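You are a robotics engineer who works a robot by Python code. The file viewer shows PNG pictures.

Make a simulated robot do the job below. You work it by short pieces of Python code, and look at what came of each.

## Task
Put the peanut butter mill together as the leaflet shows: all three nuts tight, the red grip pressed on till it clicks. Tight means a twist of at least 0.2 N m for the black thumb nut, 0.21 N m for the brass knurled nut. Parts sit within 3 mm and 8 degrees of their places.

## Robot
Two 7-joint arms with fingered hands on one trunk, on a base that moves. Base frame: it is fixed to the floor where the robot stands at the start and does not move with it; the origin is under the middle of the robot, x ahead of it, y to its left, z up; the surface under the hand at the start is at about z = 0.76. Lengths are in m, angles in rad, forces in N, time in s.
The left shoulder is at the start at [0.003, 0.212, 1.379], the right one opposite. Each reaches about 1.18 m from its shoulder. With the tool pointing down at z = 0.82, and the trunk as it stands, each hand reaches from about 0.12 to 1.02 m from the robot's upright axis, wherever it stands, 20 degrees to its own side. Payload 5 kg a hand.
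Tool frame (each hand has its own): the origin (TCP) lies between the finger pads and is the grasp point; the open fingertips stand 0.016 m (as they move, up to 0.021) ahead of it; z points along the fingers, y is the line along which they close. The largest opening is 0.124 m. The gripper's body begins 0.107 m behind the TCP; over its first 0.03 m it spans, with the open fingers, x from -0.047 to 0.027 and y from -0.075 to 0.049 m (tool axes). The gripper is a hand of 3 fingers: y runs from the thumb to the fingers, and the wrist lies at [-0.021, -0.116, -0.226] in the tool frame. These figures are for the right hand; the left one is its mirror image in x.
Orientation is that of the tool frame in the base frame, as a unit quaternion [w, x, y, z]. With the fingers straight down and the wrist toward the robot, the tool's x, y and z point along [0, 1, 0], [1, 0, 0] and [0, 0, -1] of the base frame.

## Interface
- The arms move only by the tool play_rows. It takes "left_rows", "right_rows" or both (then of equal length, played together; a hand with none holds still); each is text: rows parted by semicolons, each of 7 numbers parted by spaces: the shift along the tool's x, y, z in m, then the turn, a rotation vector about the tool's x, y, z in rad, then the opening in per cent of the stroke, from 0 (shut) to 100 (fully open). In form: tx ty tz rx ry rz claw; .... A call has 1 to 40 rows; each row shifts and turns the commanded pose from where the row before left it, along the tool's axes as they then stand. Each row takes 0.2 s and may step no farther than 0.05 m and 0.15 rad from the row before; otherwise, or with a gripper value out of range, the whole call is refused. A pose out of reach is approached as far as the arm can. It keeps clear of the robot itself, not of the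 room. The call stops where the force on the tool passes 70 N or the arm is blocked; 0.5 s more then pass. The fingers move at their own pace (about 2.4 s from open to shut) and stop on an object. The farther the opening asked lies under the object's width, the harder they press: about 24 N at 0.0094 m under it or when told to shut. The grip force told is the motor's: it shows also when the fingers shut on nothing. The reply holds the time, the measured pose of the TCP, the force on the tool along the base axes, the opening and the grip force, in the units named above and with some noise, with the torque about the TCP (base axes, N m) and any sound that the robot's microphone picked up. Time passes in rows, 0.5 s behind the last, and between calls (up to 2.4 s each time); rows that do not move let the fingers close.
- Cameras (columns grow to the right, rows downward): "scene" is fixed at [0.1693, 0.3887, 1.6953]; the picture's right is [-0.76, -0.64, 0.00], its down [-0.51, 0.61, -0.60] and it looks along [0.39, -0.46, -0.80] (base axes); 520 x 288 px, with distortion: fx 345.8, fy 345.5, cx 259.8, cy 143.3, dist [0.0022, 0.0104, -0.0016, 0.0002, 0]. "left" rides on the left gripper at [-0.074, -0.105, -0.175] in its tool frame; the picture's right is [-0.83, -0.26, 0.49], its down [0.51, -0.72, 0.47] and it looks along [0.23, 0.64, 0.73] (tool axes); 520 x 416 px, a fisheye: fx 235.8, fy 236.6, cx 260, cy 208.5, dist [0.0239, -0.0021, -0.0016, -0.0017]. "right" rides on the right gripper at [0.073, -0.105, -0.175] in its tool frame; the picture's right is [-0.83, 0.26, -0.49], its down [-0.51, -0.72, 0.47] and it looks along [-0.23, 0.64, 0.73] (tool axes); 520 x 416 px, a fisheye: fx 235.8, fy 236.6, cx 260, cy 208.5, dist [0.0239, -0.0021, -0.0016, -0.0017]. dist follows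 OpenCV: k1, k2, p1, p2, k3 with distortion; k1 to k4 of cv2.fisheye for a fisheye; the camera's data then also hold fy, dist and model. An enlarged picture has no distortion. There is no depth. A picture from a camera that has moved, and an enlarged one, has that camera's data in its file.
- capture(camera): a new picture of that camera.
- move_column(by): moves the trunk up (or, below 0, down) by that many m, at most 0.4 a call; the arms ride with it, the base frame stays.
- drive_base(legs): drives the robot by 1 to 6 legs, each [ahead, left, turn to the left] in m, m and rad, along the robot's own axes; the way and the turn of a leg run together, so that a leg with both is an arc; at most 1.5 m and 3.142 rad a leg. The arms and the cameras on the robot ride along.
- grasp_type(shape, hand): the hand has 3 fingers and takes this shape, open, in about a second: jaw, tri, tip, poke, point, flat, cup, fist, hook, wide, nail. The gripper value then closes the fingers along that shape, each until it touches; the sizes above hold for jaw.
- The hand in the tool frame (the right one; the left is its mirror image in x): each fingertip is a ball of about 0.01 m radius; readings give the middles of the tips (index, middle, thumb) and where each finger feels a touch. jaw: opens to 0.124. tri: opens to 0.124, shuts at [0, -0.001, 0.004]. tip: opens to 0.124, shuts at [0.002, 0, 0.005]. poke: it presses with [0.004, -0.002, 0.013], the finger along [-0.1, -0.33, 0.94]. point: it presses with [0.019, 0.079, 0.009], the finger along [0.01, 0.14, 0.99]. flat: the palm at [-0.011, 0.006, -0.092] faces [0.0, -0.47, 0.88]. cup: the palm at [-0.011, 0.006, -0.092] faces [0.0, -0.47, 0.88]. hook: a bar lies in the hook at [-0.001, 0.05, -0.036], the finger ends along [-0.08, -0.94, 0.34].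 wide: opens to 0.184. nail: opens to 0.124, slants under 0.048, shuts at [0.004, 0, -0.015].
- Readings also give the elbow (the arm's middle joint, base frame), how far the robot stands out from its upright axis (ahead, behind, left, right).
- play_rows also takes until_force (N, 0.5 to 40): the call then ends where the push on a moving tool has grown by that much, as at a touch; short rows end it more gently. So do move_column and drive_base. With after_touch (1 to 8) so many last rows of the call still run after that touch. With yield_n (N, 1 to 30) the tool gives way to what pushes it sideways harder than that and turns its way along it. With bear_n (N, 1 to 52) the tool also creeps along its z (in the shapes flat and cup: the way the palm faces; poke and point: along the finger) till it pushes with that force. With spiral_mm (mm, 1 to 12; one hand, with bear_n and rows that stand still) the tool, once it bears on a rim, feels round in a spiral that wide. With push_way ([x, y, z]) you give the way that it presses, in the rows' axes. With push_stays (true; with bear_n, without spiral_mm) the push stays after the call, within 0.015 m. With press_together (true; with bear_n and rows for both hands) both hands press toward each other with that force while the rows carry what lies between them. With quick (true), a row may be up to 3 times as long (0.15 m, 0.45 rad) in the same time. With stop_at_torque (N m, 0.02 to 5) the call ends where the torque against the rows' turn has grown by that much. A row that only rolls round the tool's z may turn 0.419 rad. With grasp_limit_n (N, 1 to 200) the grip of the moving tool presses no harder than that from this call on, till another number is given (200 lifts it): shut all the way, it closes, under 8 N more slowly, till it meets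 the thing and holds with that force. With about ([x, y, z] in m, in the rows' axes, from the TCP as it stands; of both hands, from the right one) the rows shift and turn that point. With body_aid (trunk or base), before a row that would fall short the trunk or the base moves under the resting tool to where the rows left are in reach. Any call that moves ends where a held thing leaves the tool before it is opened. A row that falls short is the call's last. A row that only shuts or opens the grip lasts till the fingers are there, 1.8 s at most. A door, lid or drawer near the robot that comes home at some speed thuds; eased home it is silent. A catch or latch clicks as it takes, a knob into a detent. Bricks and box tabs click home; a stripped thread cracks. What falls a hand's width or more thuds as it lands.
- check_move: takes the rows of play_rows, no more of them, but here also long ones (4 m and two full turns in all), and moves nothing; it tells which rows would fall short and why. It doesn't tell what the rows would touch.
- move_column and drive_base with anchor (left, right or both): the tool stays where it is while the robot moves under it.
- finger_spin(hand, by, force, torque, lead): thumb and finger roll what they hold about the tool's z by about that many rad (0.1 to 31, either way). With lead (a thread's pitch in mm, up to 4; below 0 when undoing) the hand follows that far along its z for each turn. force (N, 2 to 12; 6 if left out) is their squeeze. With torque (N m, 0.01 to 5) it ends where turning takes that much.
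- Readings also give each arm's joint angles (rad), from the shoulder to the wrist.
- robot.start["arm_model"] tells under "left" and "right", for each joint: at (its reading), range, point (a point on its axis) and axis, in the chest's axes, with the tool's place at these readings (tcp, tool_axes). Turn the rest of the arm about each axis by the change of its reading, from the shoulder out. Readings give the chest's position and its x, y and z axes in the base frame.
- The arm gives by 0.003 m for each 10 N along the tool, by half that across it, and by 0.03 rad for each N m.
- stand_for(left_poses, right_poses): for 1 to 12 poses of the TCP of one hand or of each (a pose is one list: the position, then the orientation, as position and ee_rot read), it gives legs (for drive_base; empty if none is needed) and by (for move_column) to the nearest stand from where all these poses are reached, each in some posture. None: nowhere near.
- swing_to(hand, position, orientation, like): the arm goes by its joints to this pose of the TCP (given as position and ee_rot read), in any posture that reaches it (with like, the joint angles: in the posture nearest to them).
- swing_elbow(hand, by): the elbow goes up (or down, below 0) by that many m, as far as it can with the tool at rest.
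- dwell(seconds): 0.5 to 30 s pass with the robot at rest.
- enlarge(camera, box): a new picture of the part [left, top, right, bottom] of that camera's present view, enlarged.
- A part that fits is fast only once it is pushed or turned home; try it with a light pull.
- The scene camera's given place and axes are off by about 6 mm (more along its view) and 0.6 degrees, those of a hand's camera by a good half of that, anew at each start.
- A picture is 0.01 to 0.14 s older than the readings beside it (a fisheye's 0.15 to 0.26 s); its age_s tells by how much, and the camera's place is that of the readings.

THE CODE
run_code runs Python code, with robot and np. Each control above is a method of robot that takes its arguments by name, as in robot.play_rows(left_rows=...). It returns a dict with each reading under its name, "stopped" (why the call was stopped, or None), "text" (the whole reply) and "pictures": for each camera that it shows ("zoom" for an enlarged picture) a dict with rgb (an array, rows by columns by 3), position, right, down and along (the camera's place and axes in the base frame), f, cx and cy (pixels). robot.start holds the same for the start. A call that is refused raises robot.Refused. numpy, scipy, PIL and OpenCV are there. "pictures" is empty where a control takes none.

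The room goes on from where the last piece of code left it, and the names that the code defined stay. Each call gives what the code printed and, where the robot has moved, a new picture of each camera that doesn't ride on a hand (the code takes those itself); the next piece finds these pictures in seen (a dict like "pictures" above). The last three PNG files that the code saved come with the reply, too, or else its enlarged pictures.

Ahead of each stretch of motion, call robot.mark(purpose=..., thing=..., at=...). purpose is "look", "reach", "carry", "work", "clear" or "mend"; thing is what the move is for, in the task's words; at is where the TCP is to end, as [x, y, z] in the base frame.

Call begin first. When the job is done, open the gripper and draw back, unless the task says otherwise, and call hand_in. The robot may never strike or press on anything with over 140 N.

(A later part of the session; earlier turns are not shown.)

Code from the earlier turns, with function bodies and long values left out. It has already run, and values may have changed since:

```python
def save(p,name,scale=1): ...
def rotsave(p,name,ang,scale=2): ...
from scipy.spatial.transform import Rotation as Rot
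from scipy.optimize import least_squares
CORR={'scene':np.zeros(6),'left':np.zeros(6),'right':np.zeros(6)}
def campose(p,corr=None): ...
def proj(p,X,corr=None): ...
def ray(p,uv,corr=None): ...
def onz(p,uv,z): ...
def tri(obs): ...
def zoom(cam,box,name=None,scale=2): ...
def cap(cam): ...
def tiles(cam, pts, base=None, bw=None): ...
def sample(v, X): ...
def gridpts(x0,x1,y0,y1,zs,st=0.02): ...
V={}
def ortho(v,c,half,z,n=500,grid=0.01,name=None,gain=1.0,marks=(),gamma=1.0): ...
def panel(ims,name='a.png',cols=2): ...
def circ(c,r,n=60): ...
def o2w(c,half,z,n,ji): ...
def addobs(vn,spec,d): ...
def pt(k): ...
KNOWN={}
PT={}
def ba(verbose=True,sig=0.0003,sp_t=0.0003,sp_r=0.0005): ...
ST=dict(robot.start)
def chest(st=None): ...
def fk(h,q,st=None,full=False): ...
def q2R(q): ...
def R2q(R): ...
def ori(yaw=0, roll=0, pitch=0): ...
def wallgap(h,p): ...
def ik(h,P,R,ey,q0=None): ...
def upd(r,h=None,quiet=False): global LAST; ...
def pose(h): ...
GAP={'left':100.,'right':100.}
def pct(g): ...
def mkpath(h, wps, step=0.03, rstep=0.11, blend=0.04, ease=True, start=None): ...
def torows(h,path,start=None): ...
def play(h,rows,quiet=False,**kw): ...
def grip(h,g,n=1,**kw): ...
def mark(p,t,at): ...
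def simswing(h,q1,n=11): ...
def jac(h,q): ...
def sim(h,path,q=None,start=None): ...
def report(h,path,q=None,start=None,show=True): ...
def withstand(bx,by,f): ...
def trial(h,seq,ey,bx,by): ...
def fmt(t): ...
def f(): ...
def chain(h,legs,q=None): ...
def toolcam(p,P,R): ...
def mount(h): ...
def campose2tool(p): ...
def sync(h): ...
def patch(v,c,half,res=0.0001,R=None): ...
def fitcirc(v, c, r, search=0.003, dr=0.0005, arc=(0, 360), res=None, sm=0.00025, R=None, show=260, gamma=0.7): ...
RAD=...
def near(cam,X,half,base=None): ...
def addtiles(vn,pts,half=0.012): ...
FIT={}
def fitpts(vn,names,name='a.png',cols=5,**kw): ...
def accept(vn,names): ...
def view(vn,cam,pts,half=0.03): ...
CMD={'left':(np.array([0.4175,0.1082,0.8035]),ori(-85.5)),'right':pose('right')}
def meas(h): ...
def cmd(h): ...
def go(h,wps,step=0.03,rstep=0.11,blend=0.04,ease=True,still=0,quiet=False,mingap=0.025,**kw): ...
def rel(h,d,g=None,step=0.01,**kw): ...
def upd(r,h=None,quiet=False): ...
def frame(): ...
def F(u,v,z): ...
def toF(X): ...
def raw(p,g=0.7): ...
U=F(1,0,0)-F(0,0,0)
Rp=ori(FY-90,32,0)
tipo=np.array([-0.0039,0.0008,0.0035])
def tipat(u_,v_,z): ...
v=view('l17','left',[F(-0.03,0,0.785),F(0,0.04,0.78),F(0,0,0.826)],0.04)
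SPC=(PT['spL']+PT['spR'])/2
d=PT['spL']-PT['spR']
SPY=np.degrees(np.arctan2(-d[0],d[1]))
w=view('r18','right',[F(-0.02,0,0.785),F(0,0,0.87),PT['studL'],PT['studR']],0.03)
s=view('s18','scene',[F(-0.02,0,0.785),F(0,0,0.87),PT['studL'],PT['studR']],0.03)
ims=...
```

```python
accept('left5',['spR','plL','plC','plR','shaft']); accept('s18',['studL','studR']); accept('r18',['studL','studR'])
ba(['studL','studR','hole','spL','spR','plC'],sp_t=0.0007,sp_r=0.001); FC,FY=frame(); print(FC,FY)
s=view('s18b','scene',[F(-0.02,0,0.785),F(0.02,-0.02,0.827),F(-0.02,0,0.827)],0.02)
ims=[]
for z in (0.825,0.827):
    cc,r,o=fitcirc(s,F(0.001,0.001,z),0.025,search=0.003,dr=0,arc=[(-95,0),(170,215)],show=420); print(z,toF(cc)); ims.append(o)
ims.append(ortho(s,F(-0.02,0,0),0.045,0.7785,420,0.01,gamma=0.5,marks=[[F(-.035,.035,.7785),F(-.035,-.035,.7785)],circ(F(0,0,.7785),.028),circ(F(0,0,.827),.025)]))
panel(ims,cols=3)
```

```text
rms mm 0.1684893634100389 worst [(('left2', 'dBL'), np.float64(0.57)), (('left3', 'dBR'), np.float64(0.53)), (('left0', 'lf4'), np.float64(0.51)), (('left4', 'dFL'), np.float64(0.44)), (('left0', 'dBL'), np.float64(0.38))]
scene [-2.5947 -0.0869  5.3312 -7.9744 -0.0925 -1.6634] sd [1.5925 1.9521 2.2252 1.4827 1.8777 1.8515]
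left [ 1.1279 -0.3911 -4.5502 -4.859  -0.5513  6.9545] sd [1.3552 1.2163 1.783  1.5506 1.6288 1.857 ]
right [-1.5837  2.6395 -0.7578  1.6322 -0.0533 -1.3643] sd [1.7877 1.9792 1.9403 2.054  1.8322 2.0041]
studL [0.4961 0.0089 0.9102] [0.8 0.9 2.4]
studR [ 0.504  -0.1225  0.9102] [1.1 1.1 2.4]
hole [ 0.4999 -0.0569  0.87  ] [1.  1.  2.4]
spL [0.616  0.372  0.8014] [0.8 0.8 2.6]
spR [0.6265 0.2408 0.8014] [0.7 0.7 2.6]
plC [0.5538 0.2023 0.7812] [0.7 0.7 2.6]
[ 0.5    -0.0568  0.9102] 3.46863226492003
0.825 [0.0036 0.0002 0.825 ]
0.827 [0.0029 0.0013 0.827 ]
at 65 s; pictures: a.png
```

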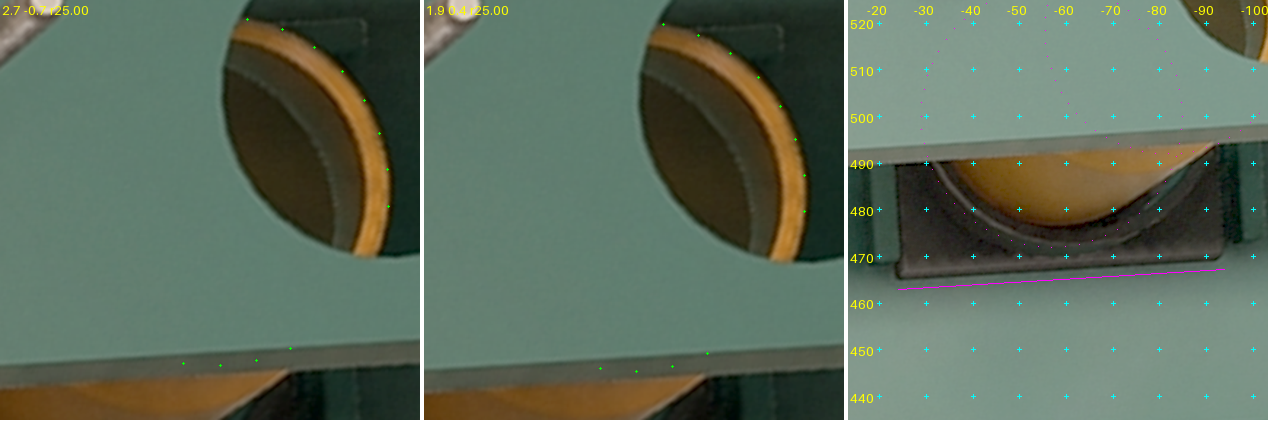

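```python
def campose(p,corr=None):
    R=np.stack([p['right'],p['down'],p['along']],1)
    U_,_,Vt=np.linalg.svd(R); R=U_@Vt
    c=(CORR if corr is None else corr)[p['cam']]
    if corr is None and 'vc' in p: c=c+p['vc']
    return np.array(p['position'])+R@c[:3], R@Rot.from_rotvec(c[3:]).as_matrix()
def setvc(v,vc):
    v['vc']=np.array(vc)
    for t in v.get('tiles',[]): t['vc']=v['vc']
def register(vn,obs,st=0.001,sr=0.0015):
    # fits this view's own small pose error to known points: obs = [(X, uv)]
    v=V[vn]; setvc(v,np.zeros(6)); d=[campose(v)[1].T@ray(v,uv)[1] for _,uv in obs]
    def f(x):
        v['vc']=x; C,R=campose(v)
        return np.r_[np.concatenate([np.cross((X-C)@R,dd) for (X,_),dd in zip(obs,d)])/0.00012,x[:3]/st,x[3:]/sr]
    s=least_squares(f,np.zeros(6),x_scale=1e-3); r=f(s.x); setvc(v,s.x); print('  registered',vn,(s.x*1000).round(1),'res mm',np.abs(r[:-6]).max().round(1)*.12)
w=view('r19','right',[F(-0.03,0,0.785),F(0,0,0.87),PT['studL'],PT['studR']],0.02)
fitpts('r19',['studL','studR'],None,dr=0.0002,search=0.002); register('r19',[(PT[k],FIT[('r19',k)]) for k in ['studL','studR']])
ims=[]
for vv in (V['s18b'],w):
    ims.append(ortho(vv,F(0,0,0),0.035,0.8284,500,0.01,gamma=0.6,marks=[circ(F(0,0,.8284),.025,200),circ(F(0,0,.8284),.022,200)]))
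l=V['left5']; addtiles('left5',[F(-0.02,0.035,0.78),F(-0.02,0.06,0.78)],0.02)
ims.append(ortho(l,F(-0.01,0.02,0),0.035,0.7805,500,0.01,gamma=0.5))
for vv in (V['s18b'],w):
    ims.append(ortho(vv,F(-0.025,0,0),0.04,0.7805,500,0.01,gamma=0.45,marks=[[F(-.0347,.0347,.7805),F(-.0347,-.0347,.7805)],[F(-.045,.0347,.7805),F(-.035,.0347,.7805)],[F(-.045,-.0347,.7805),F(-.035,-.0347,.7805)],circ(F(0,0,.7815),.0275,200)]))
panel(ims,cols=3)
```

```text
registered r19 [-0.2 -0.2  0.2 -0.5  0.6  1.1] res mm 0.048
no tile [ 0.478 -0.023  0.78 ] 538 is not a number from 0 to 520
no tile [0.476 0.002 0.78 ] 527 is not a number from 0 to 520
at 65 s; pictures: a.png
```

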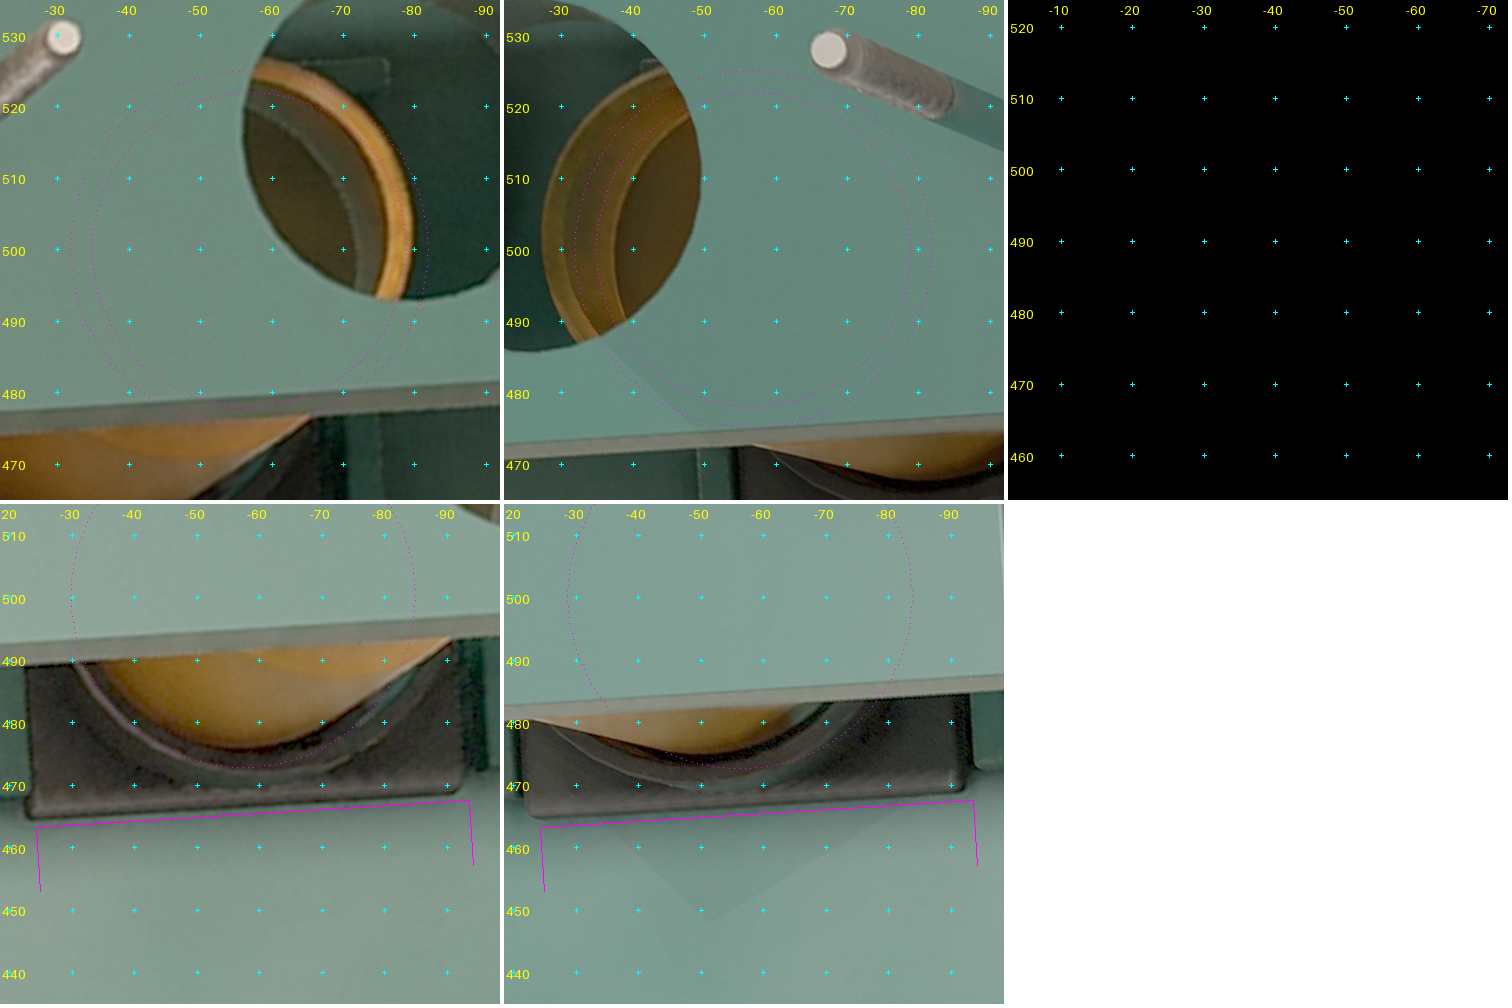

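```python
Rn=ori(FY+90,-66,0); print(Rn.round(2))
CMD['right']=(meas('right')[0],ori(0))
def chain(h,legs,q=None):
    st=cmd(h)
    for w in legs:
        path=mkpath(h,w,start=st); _,q=report(h,path,q,st); st=path[-1][:2]
        pts=fk(h,q,full=True)[2]; print('     wrist',pts[5].round(3),'cam',(st[0]+st[1]@mount(h)[0]).round(3))
    return q
legsN=[[([0.44,-0.25,0.95],ori(45,-25)),(F(-0.085,0,0.812),Rn)],[(F(0,0,0.803),Rn)],[(F(-0.085,0,0.812),Rn),([0.45,-0.27,0.96],ori(40,-20))]]
q=chain('right',legsN)
path=mkpath('right',legsN[0],start=cmd('right')); print(robot.check_move(right_rows='; '.join(torows('right',path,cmd('right'))))['text'])
```

```text
[[-0.41 -0.06  0.91]
 [-0.02  1.    0.06]
 [-0.91  0.   -0.41]]
  sim: rows 20 elbow gap 0.031 wrist gap 0.098 joint margin 0.28 end elbow [-0.067 -0.521  0.961] q [ 0.37  0.47 -0.9   1.77  0.11 -0.35 -0.9 ]
     wrist [ 0.225 -0.19   0.924] cam [ 0.231 -0.177  0.815]
  sim: rows 5 elbow gap 0.032 wrist gap 0.362 joint margin 0.76 end elbow [ 0.008 -0.502  0.983] q [ 0.55  0.43 -0.98  1.56  0.21 -0.26 -0.9 ]
     wrist [ 0.31  -0.185  0.915] cam [ 0.316 -0.172  0.806]
  sim: rows 16 elbow gap 0.027 wrist gap 0.245 joint margin 0.50 end elbow [-0.014 -0.493  0.968] q [ 0.46  0.38 -0.36  1.99  0.36 -1.44 -0.3 ]
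     wrist [ 0.325 -0.301  1.18 ] cam [ 0.287 -0.237  1.099]
every row is in reach
right fingertips at the last pose, as now bent (base frame): [[0.41, 0.008, 0.802], [0.421, 0.01, 0.824], [0.421, -0.134, 0.811]]
at 65 s; pictures: scene
```

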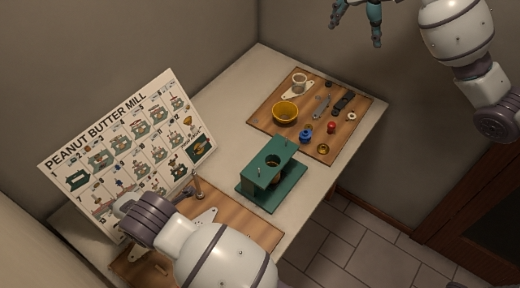

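```python
Rn=ori(FY+90,-71,0)
def wallgap(h,p):
    p=np.atleast_2d(p)
    return (0.437+0.058*p[:,0]-p[:,1]) if h=='left' else (p[:,1]-(-0.640+0.058*p[:,0])-0.022*np.clip((0.13-p[:,0])/0.1,0,1))
legsN=[[([0.44,-0.25,0.95],ori(45,-25)),(F(-0.08,0,0.812),Rn)],[(F(-0.005,0,0.805),Rn)],[(F(-0.08,0,0.812),Rn),([0.42,-0.2,0.90],ori(50,-30)),([0.45,-0.33,0.96],ori(0))]]
Pr,Rr=fk('right',ST['right_joint angles']); print(fk('right',ST['right_joint angles'],full=True)[2][3])
for ey in [-0.44,-0.41]:
    q,e=ik('right',Pr,Rr,ey); print(fk('right',q,full=True)[2][3]); chain('right',legsN,q)
```

```text
[ 0.0688 -0.4831  1.0124]
[ 0.0768 -0.44    1.0028]
  sim: rows 21 elbow gap 0.027 wrist gap 0.098 joint margin 0.24 end elbow [-0.088 -0.504  0.947] q [ 0.31  0.43 -0.83  1.74  0.08 -0.26 -1.  ]
     wrist [ 0.221 -0.19   0.906] cam [ 0.237 -0.177  0.799]
  sim: rows 5 elbow gap 0.028 wrist gap 0.362 joint margin 0.79 end elbow [-0.019 -0.489  0.965] q [ 0.48  0.4  -0.9   1.56  0.16 -0.2  -0.99]
     wrist [ 0.296 -0.186  0.899] cam [ 0.312 -0.172  0.792]
  sim: rows 23 elbow gap 0.022 wrist gap 0.194 joint margin 0.39 end elbow [-0.028 -0.34   0.931] q [ 0.41  0.02  0.04  1.98  0.03 -1.62 -0.03]
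     wrist [ 0.334 -0.352  1.186] cam [ 0.346 -0.256  1.135]
[ 0.0827 -0.41    0.9995]
  sim: rows 21 elbow gap 0.034 wrist gap 0.098 joint margin 0.23 end elbow [-0.096 -0.497  0.943] q [ 0.29  0.41 -0.8   1.74  0.16 -0.26 -1.11]
     wrist [ 0.221 -0.19   0.906] cam [ 0.237 -0.177  0.799]
  sim: rows 5 elbow gap 0.035 wrist gap 0.362 joint margin 0.79 end elbow [-0.025 -0.485  0.961] q [ 0.46  0.39 -0.88  1.56  0.24 -0.2  -1.09]
     wrist [ 0.296 -0.186  0.899] cam [ 0.312 -0.172  0.792]
  sim: rows 23 elbow gap 0.029 wrist gap 0.194 joint margin 0.35 end elbow [-0.026 -0.306  0.932] q [ 0.41 -0.05  0.09  1.98 -0.02 -1.62 -0.1 ]
     wrist [ 0.334 -0.352  1.186] cam [ 0.346 -0.256  1.135]
at 65 s; pictures: none, as the robot has not moved
```

```python
Rn=ori(FY-90,71,0)
legsN=[[([0.52,0.27,0.895],ori(0)),([0.40,0.10,0.875],ori(-50,35)),(F(-0.085,0,0.812),Rn)],[(F(-0.005,0,0.805),Rn)],[(F(-0.085,0,0.812),Rn),([0.40,0.10,0.875],ori(-50,35)),([0.56,0.285,0.89],ori(SPY)),([0.62,0.304,0.86],ori(SPY))]]
chain('left',legsN)
path=mkpath('left',legsN[0],start=cmd('left')); print(robot.check_move(left_rows='; '.join(torows('left',path,cmd('left'))))['text'])
for p,r,g in path[::3]: print(p.round(3),'cam',(p+r@mount('left')[0]).round(3),'finger',(p+r@[0.01,0.05,0.005]).round(3),'thumb',(p+r@[0,-0.05,0.005]).round(3))
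```

```text
sim: rows 23 elbow gap 0.028 wrist gap 0.079 joint margin 0.46 end elbow [-0.147  0.308  0.953] q [ 0.17  0.51 -0.66  1.82  0.12 -0.25 -1.05]
     wrist [0.203 0.039 0.908] cam [0.22  0.031 0.799]
  sim: rows 5 elbow gap 0.029 wrist gap 0.334 joint margin 0.71 end elbow [-0.07   0.304  0.967] q [ 0.36  0.5  -0.74  1.64  0.21 -0.2  -1.03]
     wrist [0.283 0.044 0.901] cam [0.3   0.036 0.792]
  sim: rows 25 elbow gap 0.025 wrist gap 0.077 joint margin 0.46 end elbow [0.079 0.218 1.008] q [ 0.68  0.25  0.13  1.24  0.22 -1.19 -0.14]
     wrist [0.504 0.314 1.088] cam [0.521 0.222 1.034]
every row is in reach
left fingertips at the last pose, as now bent (base frame): [[0.422, -0.133, 0.803], [0.431, -0.132, 0.825], [0.415, 0.009, 0.812]]
[0.601 0.3   0.875] cam [0.502 0.219 1.049] finger [0.65  0.314 0.87 ] thumb [0.551 0.297 0.87 ]
[0.527 0.268 0.891] cam [0.422 0.193 1.066] finger [0.577 0.278 0.886] thumb [0.477 0.268 0.886]
[0.485 0.221 0.889] cam [0.349 0.149 1.042] finger [0.536 0.219 0.889] thumb [0.437 0.234 0.881]
[0.448 0.169 0.883] cam [0.284 0.111 1.012] finger [0.497 0.153 0.885] thumb [0.406 0.195 0.875]
[0.413 0.117 0.876] cam [0.228 0.084 0.983] finger [0.457 0.089 0.879] thumb [0.38  0.154 0.871]
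[0.404 0.06  0.86 ] cam [0.199 0.063 0.93 ] finger [0.439 0.023 0.865] thumb [0.381 0.105 0.854]
[0.409 0.002 0.837] cam [0.199 0.046 0.865] finger [ 0.434 -0.043  0.845] thumb [0.398 0.05  0.832]
[ 0.414 -0.054  0.815] cam [0.217 0.033 0.806] finger [ 0.427 -0.103  0.823] thumb [ 0.415 -0.004  0.813]
at 65 s; pictures: scene
```

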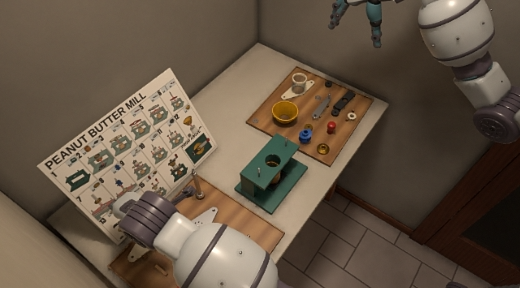

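```python
def handpts(h,gap):
    # rough spheres (tool frame) of the jaw hand: centre, radius
    s=1 if h=='left' else -1; g=gap/2+0.0095; L=[]
    def seg(a,b,r0,r1,n=6):
        for t in np.linspace(0,1,n): L.append((np.array(a)*(1-t)+np.array(b)*t,r0+(r1-r0)*t))
    for x0,x1 in((-0.009,-0.014),(0.0158,0.019)):
        seg([s*x0,g,0.005],[s*(x0+x1)/2,g*.55+0.040,-0.04],0.011,0.0135); seg([s*(x0+x1)/2,g*.55+0.040,-0.04],[s*x1,0.04,-0.088],0.0135,0.014)
    seg([0,-g,0.004],[0,-g*.5-0.038,-0.04],0.0115,0.015); seg([0,-g*.5-0.038,-0.04],[0,-0.045,-0.10],0.016,0.023)
    seg([s*0.004,0.02,-0.11],[s*0.008,-0.04,-0.15],0.033,0.036)
    L.append((mount(h)[0],0.022))
    return np.array([l[0] for l in L]),np.array([l[1] for l in L])
def boxd(Q,lo,hi): return np.linalg.norm(np.maximum(np.maximum(np.array(lo)-Q,Q-np.array(hi)),0),axis=1)
def frameclear(h,P,R,gap):
    C,r=handpts(h,gap); Q=np.array([toF(x) for x in P+C@R.T]); o={}
    for k,lo,hi in [('top',[-.0337,-.09,.859],[.05,.09,.868]),('postL',[-.002,.078,.776],[.05,.09,.86]),('postR',[-.002,-.09,.776],[.05,-.078,.86]),('base',[-.069,-.1,.76],[.07,.1,.776]),('rails',[-.031,-.043,.776],[.04,.043,.780]),('table',[-.148,-.5,.7],[.4,.5,.76])]:
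        o[k]=round(float((boxd(Q,lo,hi)-r).min()*1000))
    o['jar']=np.round((np.hypot(np.hypot(Q[:,0]-.002,Q[:,1]-.003)-.028,np.maximum(Q[:,2]-.827,0))-r)[[0,6,12,18,24,27,30]]*1000).tolist()
    return o
Pl,Rl=fk('left',ST['left_joint angles']); qs={'now':np.array(ST['left_joint angles']),'tuck':ik('left',Pl,Rl,0.18)[0]}
print(fk('left',qs['now'],full=True)[2][3],fk('left',qs['tuck'],full=True)[2][3])
for yw,ro,gp in [(-90,71,.072),(-90,64,.072),(-100,56,.08),(-105,52,.085),(-110,50,.09)]:
    R=ori(FY+yw,ro,0); th=F(-0.003,0.046,0.800); P=th-R@np.array([0,-gp/2-0.0105,0.004])
    print(yw,ro,toF(P).round(3),frameclear('left',P,R,gp))
    for k,q in qs.items():
        path=mkpath('left',[([0.52,0.27,0.895],ori(0)),([0.40,0.10,0.875],ori(-50,25)),(P-0.075*U+[0,0,0.008],R),(P,R)],start=cmd('left')); report('left',path,q,cmd('left'))
```

```text
[0.0727 0.2244 1.0055] [0.0853 0.18   1.0023]
-90 71 [-0.007 -0.     0.801] {'top': 15, 'postL': 19, 'postR': 15, 'base': 4, 'rails': 1, 'table': 20, 'jar': [10.0, 44.0, 10.0, 38.0, 3.0, 18.0, 30.0]}
  sim: rows 26 elbow gap 0.034 wrist gap 0.079 joint margin 0.49 end elbow [-0.079  0.294  0.96 ] q [ 0.33  0.48 -0.7   1.64  0.32 -0.2  -1.18]
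  sim: rows 26 elbow gap 0.054 wrist gap 0.079 joint margin 0.49 end elbow [-0.092  0.277  0.949] q [ 0.3   0.43 -0.63  1.64  0.52 -0.23 -1.43]
-90 64 [-0.007 -0.     0.802] {'top': 8, 'postL': 19, 'postR': 14, 'base': 4, 'rails': 1, 'table': 20, 'jar': [11.0, 43.0, 10.0, 37.0, 3.0, 17.0, 29.0]}
  sim: rows 25 elbow gap 0.031 wrist gap 0.079 joint margin 0.49 end elbow [-0.067  0.298  0.965] q [ 0.36  0.48 -0.7   1.66  0.48 -0.34 -1.23]
  sim: rows 25 elbow gap 0.063 wrist gap 0.079 joint margin 0.49 end elbow [-0.088  0.267  0.945] q [ 0.3   0.41 -0.57  1.66  0.62 -0.39 -1.48]
-100 56 [-0.015 -0.003  0.802] {'top': 12, 'postL': 16, 'postR': 14, 'base': 5, 'rails': 4, 'table': 21, 'jar': [22.0, 53.0, 20.0, 45.0, 3.0, 18.0, 29.0]}
  sim: rows 25 elbow gap -0.005 wrist gap 0.079 joint margin 0.50 end elbow [-0.035  0.326  0.992] q [ 0.45  0.55 -0.75  1.65  1.01 -0.47 -1.61]
  sim: rows 25 elbow gap 0.046 wrist gap 0.079 joint margin 0.50 end elbow [-0.069  0.273  0.953] q [ 0.34  0.42 -0.52  1.65  1.01 -0.62 -1.79]
-105 52 [-0.02  -0.004  0.802] {'top': 8, 'postL': 15, 'postR': 16, 'base': 5, 'rails': 6, 'table': 21, 'jar': [29.0, 58.0, 26.0, 51.0, 3.0, 18.0, 28.0]}
  sim: rows 26 elbow gap -0.001 wrist gap 0.079 joint margin 0.50 end elbow [-0.032  0.316  0.987] q [ 0.45  0.53 -0.68  1.63  1.16 -0.63 -1.77]
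  sim: rows 26 elbow gap 0.054 wrist gap 0.079 joint margin 0.50 end elbow [-0.061  0.263  0.952] q [ 0.36  0.39 -0.47  1.63  1.1  -0.78 -1.89]
-110 50 [-0.025 -0.005  0.803] {'top': 5, 'postL': 13, 'postR': 22, 'base': 5, 'rails': 9, 'table': 21, 'jar': [36.0, 64.0, 33.0, 56.0, 3.0, 18.0, 28.0]}
  sim: rows 26 elbow gap 0.001 wrist gap 0.079 joint margin 0.50 end elbow [-0.028  0.309  0.986] q [ 0.46  0.51 -0.64  1.6   1.26 -0.74 -1.9 ]
  sim: rows 26 elbow gap 0.055 wrist gap 0.079 joint margin 0.50 end elbow [-0.053  0.259  0.953] q [ 0.38  0.38 -0.44  1.6   1.17 -0.89 -1.97]
at 65 s; pictures: none, as the robot has not moved
```

```python
Rn=ori(FY-100,58,0); gp=0.080; tho=np.array([0,-gp/2-0.0105,0.004])
def thumbat(u_,v_,z): return F(u_,v_,z)-Rn@tho
mark('mend','jar',thumbat(-0.003,0.038,0.801))
upd(robot.swing_elbow(hand='left',by=-0.004),'left')
wp=[([0.52,0.27,0.895],ori(0),pct(gp)),([0.40,0.10,0.875],ori(-50,25),pct(gp)),(thumbat(-0.075,0.048,0.808),Rn,pct(gp))]
path=mkpath('left',wp,start=cmd('left'),blend=0.06); report('left',path,None,cmd('left'))
print(min(min(v for k,v in frameclear('left',p,r,gp).items() if k!='jar') for p,r,g in path))
go('left',wp,blend=0.06,step=0.032,rstep=0.125,mingap=0.035)
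if not LAST['stopped']:
    go('left',[(thumbat(-0.003,0.047,0.801),Rn,pct(gp))],step=0.008,until_force=3,still=2)
    print(ST['left_fingertips'],ST['stands out'])
def jarlook():
    s=view('sj','scene',[F(0.02,-0.02,0.83),F(-0.03,0,0.785)],0.02); w=view('rj','right',[F(0,0,0.87),PT['studL'],PT['studR'],F(-0.03,0,0.785)],0.02)
    fitpts('rj',['studL','studR'],None,dr=0.0002,search=0.002); register('rj',[(PT[k],FIT[('rj',k)]) for k in ['studL','studR']])
    ims=[ortho(vv,F(0,0,0),0.035,0.830,420,0.01,gamma=0.6,marks=[circ(F(0,0,.830),.025,200)]) for vv in (s,w)]
    return ims
l=cap('left'); panel(jarlook()+[raw(near('left',F(-0.01,0.035,0.80),0.03),0.55).resize((420,420))],cols=3)
```

```text
t=65.0 left [0.6135 0.3031 0.8735] rot [0.2 0.2 4.6] F [0.1, 0.1, -0.5] T [0.05, 0.02, -0.01] gap 0.1173 grip 0.0 elb [0.074 0.225 1.006] wall 0.124
  sim: rows 23 elbow gap -0.006 wrist gap 0.079 joint margin 0.51 end elbow [-0.097  0.345  0.983] q [ 0.3   0.6  -0.7   1.83  0.83 -0.45 -1.5 ]
7
  sim: rows 21 elbow gap -0.006 wrist gap 0.079 joint margin 0.51 end elbow [-0.098  0.345  0.983] q [ 0.3   0.6  -0.7   1.83  0.83 -0.45 -1.5 ]
Traceback (most recent call last):
  File "code58", line 9, in <module>
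    go('left',wp,blend=0.06,step=0.032,rstep=0.125,mingap=0.035)
    ~~^^^^^^^^^^^^^^^^^^^^^^^^^^^^^^^^^^^^^^^^^^^^^^^^^^^^^^^^^^
  File "code37", line 8, in go
    if g<mingap: report(h,path,start=st); raise RuntimeError('too near the wall')
                                          ^^^^^^^^^^^^^^^^^^^^^^^^^^^^^^^^^^^^^^^
RuntimeError: too near the wall
at 65 s; pictures: scene
```

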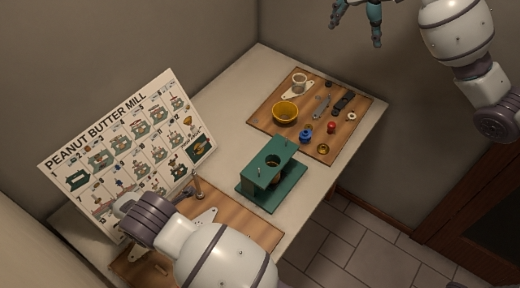

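```python
mid=([0.405,-0.035,0.835],ori(-82,34),pct(gp))
wp=[([0.52,0.27,0.895],ori(0),pct(gp)),([0.405,0.10,0.875],ori(-45,18),pct(gp)),mid]
path=mkpath('left',wp,start=cmd('left'),blend=0.06); g,qm=report('left',path,None,cmd('left'))
print('frame',min(min(v for k,v in frameclear('left',p,r,gp).items() if k!='jar') for p,r,g_ in path))
Pm,Rm=fk('left',qm); e0=fk('left',qm,full=True)[2][3]
wp2=[(thumbat(-0.07,0.048,0.808),Rn,pct(gp)),(thumbat(-0.003,0.047,0.801),Rn,pct(gp))]
for dy in [0,-0.04,-0.07]:
    q,e=ik('left',Pm,Rm,e0[1]+dy,qm); print(dy,fk('left',q,full=True)[2][3]); report('left',mkpath('left',wp2,start=(np.array(mid[0]),mid[1])),q,(np.array(mid[0]),mid[1]))
```

```text
sim: rows 19 elbow gap 0.067 wrist gap 0.079 joint margin 0.54 end elbow [-0.097  0.273  0.946] q [ 0.28  0.41 -0.44  1.91  0.67 -1.03 -1.12]
frame 5
0 [-0.0968  0.2726  0.9457]
  sim: rows 9 elbow gap 0.022 wrist gap 0.305 joint margin 0.61 end elbow [-0.056  0.305  0.972] q [ 0.39  0.5  -0.64  1.65  1.03 -0.5  -1.74]
-0.04 [-0.112   0.2326  0.9282]
  sim: rows 9 elbow gap 0.057 wrist gap 0.305 joint margin 0.61 end elbow [-0.078  0.269  0.949] q [ 0.32  0.41 -0.5   1.65  1.03 -0.6  -1.85]
-0.07 [-0.1209  0.2026  0.9186]
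  sim: rows 9 elbow gap 0.085 wrist gap 0.305 joint margin 0.61 end elbow [-0.09   0.241  0.936] q [ 0.29  0.34 -0.41  1.65  1.01 -0.67 -1.92]
at 65 s; pictures: none, as the robot has not moved
```

```python
mark('mend','jar',thumbat(-0.003,0.038,0.801))
wp=[([0.51,0.27,0.895],ori(0),pct(gp)),([0.395,0.11,0.875],ori(-45,18),pct(gp)),([0.398,-0.04,0.832],ori(-82,34),pct(gp))]
go('left',wp,blend=0.06,step=0.032,rstep=0.125,mingap=0.035)
assert not LAST['stopped']
upd(robot.swing_elbow(hand='left',by=-0.025),'left')
go('left',[(thumbat(-0.06,0.048,0.806),Rn,pct(gp))],step=0.02,mingap=0.04)
assert not LAST['stopped']
go('left',[(thumbat(-0.003,0.047,0.801),Rn,pct(gp))],step=0.006,until_force=3,still=2,mingap=0.03)
print(ST['left_fingertips'],ST['stands out'])
def jarlook():
    s=view('sj','scene',[F(0.02,-0.02,0.83),F(-0.03,0,0.785)],0.02); w=view('rj','right',[F(0,0,0.87),PT['studL'],PT['studR'],F(-0.03,0,0.785)],0.02)
    fitpts('rj',['studL','studR'],None,dr=0.0002,search=0.002); register('rj',[(PT[k],FIT[('rj',k)]) for k in ['studL','studR']])
    ims=[ortho(vv,F(0,0,0),0.035,0.830,420,0.01,gamma=0.6,marks=[circ(F(0,0,.830),.025,200)]) for vv in (s,w)]
    return ims
panel(jarlook()+[raw(near('left',F(-0.01,0.035,0.80),0.03),0.55).resize((420,420))],cols=3)
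```

```text
t=70.1 left [ 0.3996 -0.0402  0.8327] rot [ 28.1 -24.2 -79.5] F [0.1, -0.4, 1.4] T [0.03, 0.0, 0.0] gap 0.0792 grip 0.0 elb [-0.104  0.267  0.942] wall 0.072
   meas-cmd mm [ 1.6 -0.2  0.7] deg [ 0.2  -0.02 -0.02]
t=71.2 left [ 0.3995 -0.0402  0.8324] rot [ 27.8 -24.3 -79.4] F [0.2, 0.7, -0.4] T [0.01, -0.02, 0.0] gap 0.0792 grip 0.0 elb [-0.125  0.208  0.915] wall 0.129
t=72.8 left [ 0.4282 -0.0612  0.8089] rot [ 43.5 -47.9 -87.5] F [0.7, -0.3, 0.3] T [0.0, 0.03, -0.06] gap 0.0792 grip 0.0 elb [-0.137  0.26   0.932] wall 0.077
   meas-cmd mm [0.1 1.1 0.8] deg [0.54 0.12 0.14]
t=75.9 left [ 0.4862 -0.06    0.8042] rot [ 43.4 -48.3 -87.2] F [-0.1, 0.3, -0.6] T [-0.01, 0.0, 0.02] gap 0.0792 grip 0.1 elb [-0.088  0.252  0.937] wall 0.088
   stopped: None {'left_mean force': [-0.38, 0.17, 0.25]}
   meas-cmd mm [ 1.1 -0.1  1.1] deg [ 0.11 -0.12  0.17]
[[-0.0082, 0.049, 0.005], [0.0148, 0.0501, 0.0048], [0.0004, -0.0507, 0.0041]] [0.806, 0.26, 0.456, 0.441]
  registered rj [-0.3 -0.3  0.3 -0.4  0.6  0.8] res mm 0.048
at 76 s; pictures: scene, a.png
```

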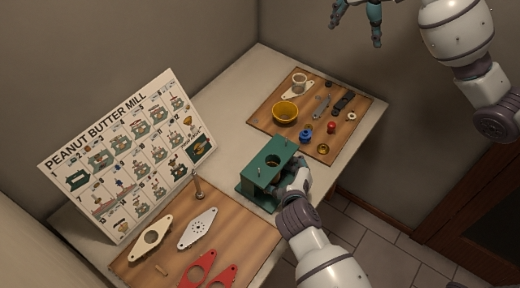

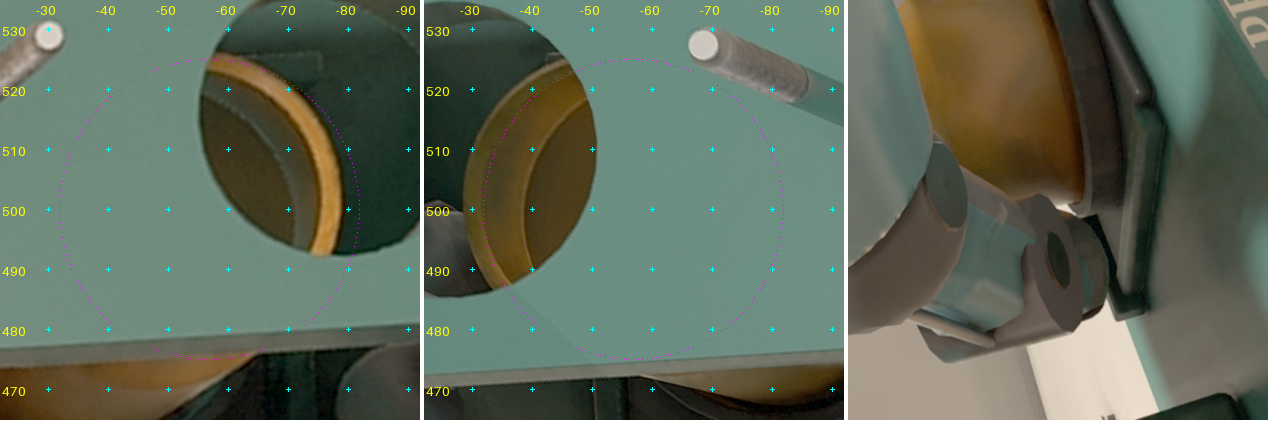

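```python
go('left',[(thumbat(-0.002,0.042,0.801),Rn,pct(gp)),(thumbat(-0.003,0.0378,0.801),Rn,pct(gp))],step=0.003,blend=0,ease=False,still=1)
panel(jarlook(),cols=2)
```

```text
t=77.1 left [ 0.4865 -0.069   0.8021] rot [ 43.4 -48.3 -87.2] F [0.4, -0.4, 0.3] T [0.0, -0.02, -0.01] gap 0.0792 grip 0.0 elb [-0.086  0.241  0.935] wall 0.099
   meas-cmd mm [ 0.8  0.1 -1. ] deg [ 0.11 -0.12  0.17]
  registered rj [-0.3 -0.1  0.2 -0.5  0.6  0.9] res mm 0.048
at 77 s; pictures: scene, a.png
```

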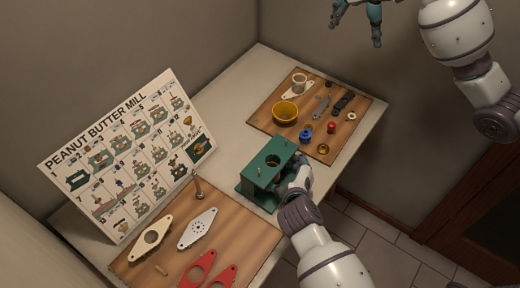

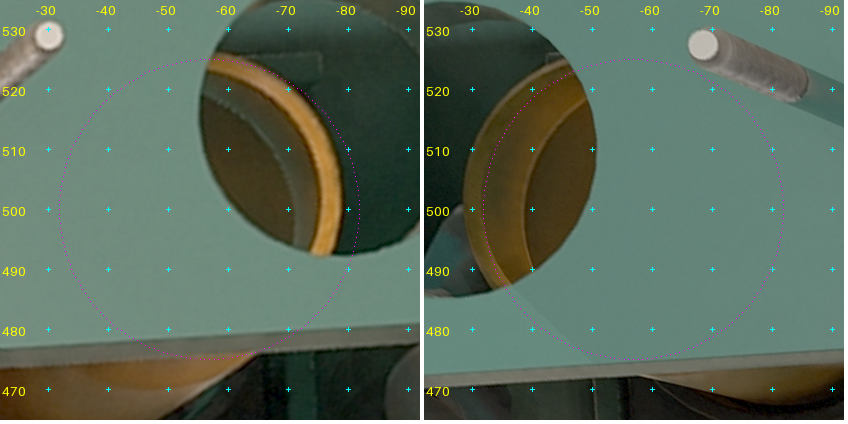

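```python
go('left',[(thumbat(-0.003,0.0343,0.802),Rn,pct(gp))],step=0.002,blend=0,ease=False,still=1)
panel(jarlook(),cols=2)
```

```text
t=77.9 left [ 0.4874 -0.0727  0.804 ] rot [ 43.4 -48.3 -87.2] F [0.0, 0.2, -0.3] T [0.01, 0.01, 0.0] gap 0.0792 grip 0.1 elb [-0.084  0.239  0.936] wall 0.101
   meas-cmd mm [ 1.5 -0.1 -0.1] deg [ 0.11 -0.12  0.17]
  registered rj [-0.1 -0.1  0.2 -0.5  0.5  1.1] res mm 0.036
at 78 s; pictures: scene, a.png
```

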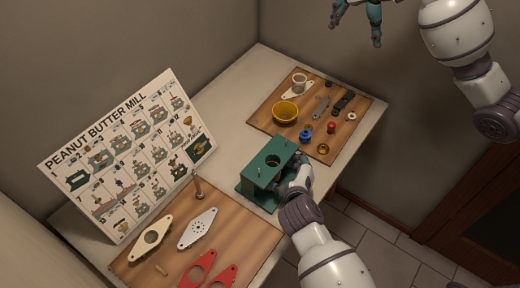

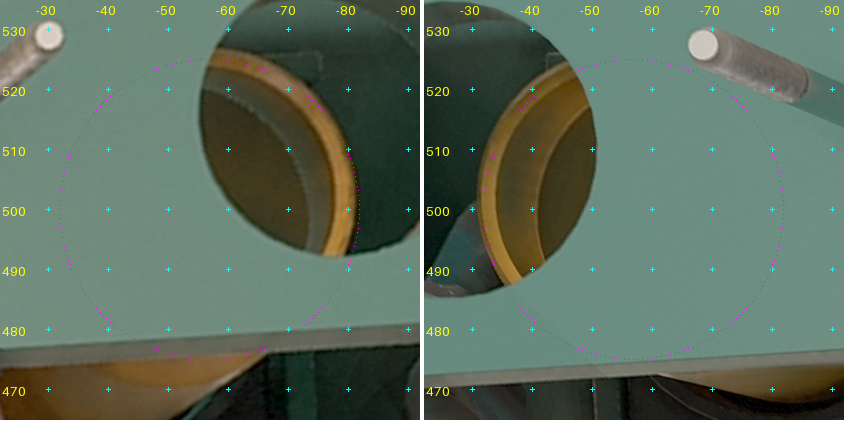

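```python
KNOWN['dBL']=(np.array([0.4537,0.1476,0.7685]),np.array([1,1,0.0004]))
for v in V.values():
    if 'vc' in v: setvc(v,np.zeros(6))
ba(['studL','studR','hole','spL','spR','plL','plC','plR','g1L','g1R','g2R','shaft','wA'],sp_t=0.0007,sp_r=0.001); FC,FY=frame(); print(FC,FY)
SPC=(PT['spL']+PT['spR'])/2; d=PT['spL']-PT['spR']; SPY=np.degrees(np.arctan2(-d[0],d[1])); print(SPC,SPY)
Rs=ori(SPY); tS=SPC-Rs@np.array([0.003,0,0]); tS[2]=SPC[2]-0.002+0.0047
mark('clear','jar',thumbat(-0.07,0.046,0.81))
go('left',[(thumbat(-0.006,0.046,0.802),Rn,pct(gp)),(thumbat(-0.065,0.048,0.808),Rn,pct(gp))],step=0.014,blend=0.006,quiet=True)
mark('reach','spout plate',tS)
wp=[([0.395,-0.01,0.85],ori(-75,30),61),([0.40,0.13,0.89],ori(-40,12),61),([0.56,0.29,0.895],Rs,61),(tS+[0,0,0.035],Rs,61)]
path=mkpath('left',wp,start=cmd('left'),blend=0.06); print('frame',min(min(v for k,v in frameclear('left',p,r,gp).items() if k!='jar') for p,r,g_ in path))
go('left',wp,step=0.034,rstep=0.125,blend=[0.04,0.08,0.05],still=2)
v=view('l20','left',[PT['spR'],SPC,PT['plC']],0.025); print(campose2tool(v)[0])
ims=fitpts('l20',['spR','plC'],None)
panel(ims+[ortho(v,SPC+[0,-0.03,0],0.05,SPC[2],520,0.01)],cols=3)
```

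```text
rms mm 0.1688140776516268 worst [(('left2', 'dBL'), np.float64(0.57)), (('left3', 'dBR'), np.float64(0.54)), (('left0', 'lf4'), np.float64(0.5)), (('left4', 'dFL'), np.float64(0.43)), (('left0', 'dBL'), np.float64(0.39))]
scene [-2.5559  0.9376  6.175  -8.0174  0.1497 -1.52  ] sd [1.5912 1.6208 2.0069 1.4863 1.8569 1.8624]
left [ 2.2054  0.382  -3.14   -4.7101 -0.342   7.057 ] sd [0.7318 0.8906 0.847  1.5363 1.6158 1.8699]
right [-1.9714  3.9045  0.3795  1.3792  0.1722 -1.2736] sd [1.7884 1.5325 1.4191 2.0249 1.8172 2.025 ]
studL [0.496  0.0086 0.9081] [0.9 0.9 0.7]
studR [ 0.5039 -0.123   0.9081] [1.1 1.1 0.7]
hole [ 0.4998 -0.0572  0.8679] [1.  1.  0.7]
spL [0.6161 0.372  0.7991] [0.8 0.8 0.6]
spR [0.6266 0.2407 0.7991] [0.7 0.7 0.6]
plL [0.5489 0.2676 0.7836] [0.7 0.7 0.7]
plC [0.5538 0.2022 0.7789] [0.7 0.7 0.6]
plR [0.559  0.1368 0.774 ] [0.7 0.7 0.6]
g1L [0.4615 0.3598 0.7785] [0.8 0.8 0.6]
g1R [0.4721 0.2285 0.7784] [0.7 0.7 0.6]
g2R [0.4029 0.2229 0.7785] [0.7 0.7 0.6]
shaft [0.6257 0.1267 0.9167] [0.7 0.8 0.7]
wA [ 0.6917 -0.2024  0.7679] [1.3 1.3 0.8]
[ 0.5    -0.0572  0.9081] 3.453185705702041
[0.6214 0.3064 0.7991] 4.551283098415733
frame 12
t=84.5 left [0.6213 0.3037 0.8384] rot [-0.1  0.1  4.8] F [1.0, -0.9, -0.2] T [0.0, 0.04, -0.02] gap 0.0755 grip 0.1 elb [0.082 0.211 1.006] wall 0.139
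   stopped: None {'left_mean force': [0.31, 0.0, -0.02]}
   meas-cmd mm [-0.3  0.3  1.6] deg [-0.08  0.08  0.23]
[0.6217 0.3033 0.8393]
at 84 s; pictures: scene, a.png
```

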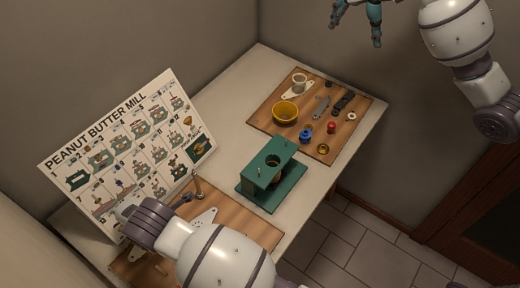

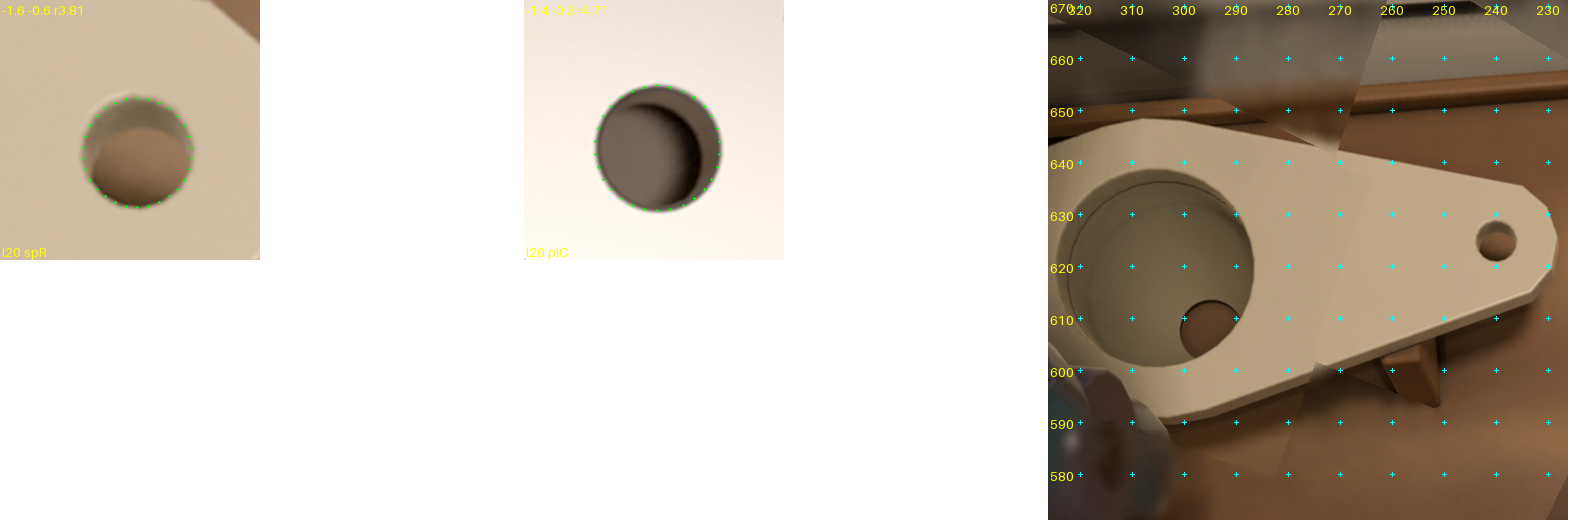

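```python
def truetool(v):
    h=v['cam']; t,Rm=mount(h); c=CORR[h]
    tc=t+Rm@c[:3]; Rc=Rm@Rot.from_rotvec(c[3:]).as_matrix()
    C,R=campose(v); Rt=R@Rc.T; return C-Rt@tc,Rt
RAD.update({'spR':.0038,'spL':.0038,'plL':.004,'plR':.004,'plC':.0046,'g1L':.0038,'g1R':.0038,'g2R':.0038,'g2L':.0038,'studL':.00203,'studR':.00203,'shaft':.00205})
def locate(vn,cam,names,show=True,half=0.012,search=0.003):
    view(vn,cam,[PT[k] for k in names],half)
    ims=fitpts(vn,names,None,dr=0.00015,search=search,show=200); register(vn,[(PT[k],FIT[(vn,k)]) for k in names],st=0.0015,sr=0.002)
    if cam!='scene':
        P,R=truetool(V[vn]); print('  true-cmd mm',((P-cmd(cam)[0])*1000).round(1),'deg',Rot.from_matrix(R@cmd(cam)[1].T).as_rotvec(degrees=True).round(2))
    return ims
panel(locate('l20','left',['spR','plC','plR','plL','shaft','g1R']),cols=6)
```

```text
registered l20 [-1.9 -1.6  1.  -2.8  3.6 -1.8] res mm 0.132
  true-cmd mm [1.6 0.6 2.8] deg [-0.07  0.3   0.27]
at 84 s; pictures: a.png
```

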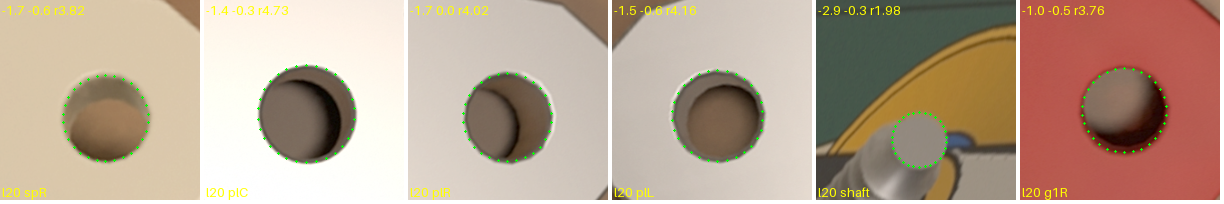

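```python
go('left',[(tS-[0.0014,0.0005,0.0018],Rs,61)],step=0.012)
grip('left',0,grasp_limit_n=5); print(ST['left_fingertips'])
panel(locate('l21','left',['plC','plR','plL','shaft','g1R'])+fitpts('l21',['spR'],None,show=200),cols=6)
```

```text
t=85.7 left [0.6204 0.301  0.8015] rot [0.1 0.1 4.6] F [0.5, 0.0, 1.1] T [-0.01, 0.06, 0.01] gap 0.0755 grip 0.0 elb [0.076 0.21  1.   ] wall 0.139
   meas-cmd mm [ 0.2 -1.9  1.5] deg [0.08 0.08 0.07]
t=87.2 left [0.6201 0.3008 0.8011] rot [0.1 0.1 4.6] F [-0.5, -0.2, 0.7] T [0.02, -0.02, 0.0] gap 0.0525 grip 4.7 elb [0.074 0.208 1.   ] wall 0.141
   stopped: None {'left_mean force': [0.0, -0.05, 0.19], 'left_touch': [[-0.0064, 0.0264, 0.0045], [0.0125, 0.0273, 0.0052], [0.0014, -0.029, 0.0031]]}
[[-0.0087, 0.0344, 0.0043], [0.0142, 0.0358, 0.0043], [0.0001, -0.0378, 0.0033]]
  registered l21 [-1.  -0.4  1.6 -1.3 -0.1  1. ] res mm 0.108
  true-cmd mm [ 0.5 -0.5  2.1] deg [0.14 0.05 0.17]
at 87 s; pictures: scene, a.png
```

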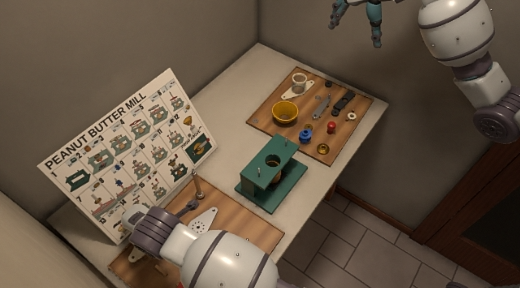

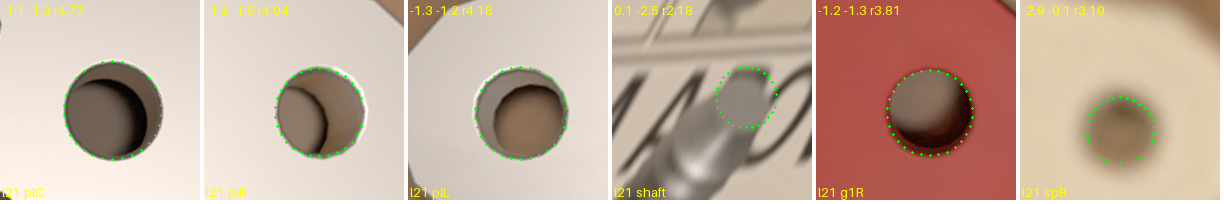

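```python
P,R=cmd('left'); Rm=ori(FY)
tM=F(0,0,0.9235)-Rm@np.array([0.003,-0.001,0])
mark('carry','spout plate',[tM[0],tM[1],0.882])
go('left',[(P+[0,0,0.04],None,0),([0.53,0.19,0.955],Rm,0),([tM[0],tM[1]+0.02,0.962],None,0),(tM,None,0)],step=[0.016,0.03,0.03,0.014],blend=[0.02,0.08,0.02],still=3)
print(ST['left_fingertips'])
zt=0.9235-0.0022
l=view('lp','left',[F(0,-0.066,zt),F(0,-0.066,0.9),F(0,0,zt)],0.018); w=view('rp','right',[F(0,-0.066,zt),F(0,-0.066,0.89),F(0,0.066,zt)],0.018); s=view('sp','scene',[F(0,0.066,zt),F(0,0.066,0.89),F(0,-0.066,zt)],0.018)
panel([ortho(l,F(0,-0.066,0),0.03,zt,420,0.01),ortho(w,F(0,-0.066,0),0.03,zt,420,0.01),ortho(s,F(0,0.066,0),0.03,zt,420,0.01),raw(l),raw(near('right',F(0,0,zt),0.06)),raw(near('scene',F(0,0,zt),0.08))],cols=3)
```

```text
t=92.2 left [ 0.5028 -0.0606  0.9238] rot [-0.2  0.2  3.6] F [0.8, 0.1, -0.7] T [0.02, 0.02, -0.01] gap 0.0506 grip 5.4 elb [0.051 0.185 0.976] wall 0.163
   stopped: None {'left_mean force': [0.0, 0.26, 0.03], 'left_touch': [[-0.007, 0.0262, 0.0047], [0.0122, 0.0272, 0.0049], [0.0002, -0.0293, 0.0041]]}
   meas-cmd mm [ 1.7 -0.5  0.3] deg [-0.17  0.16  0.11]
[[-0.0087, 0.0344, 0.0043], [0.0152, 0.0339, 0.0043], [-0.0003, -0.0375, 0.0043]]
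at 92 s; pictures: scene, a.png
```

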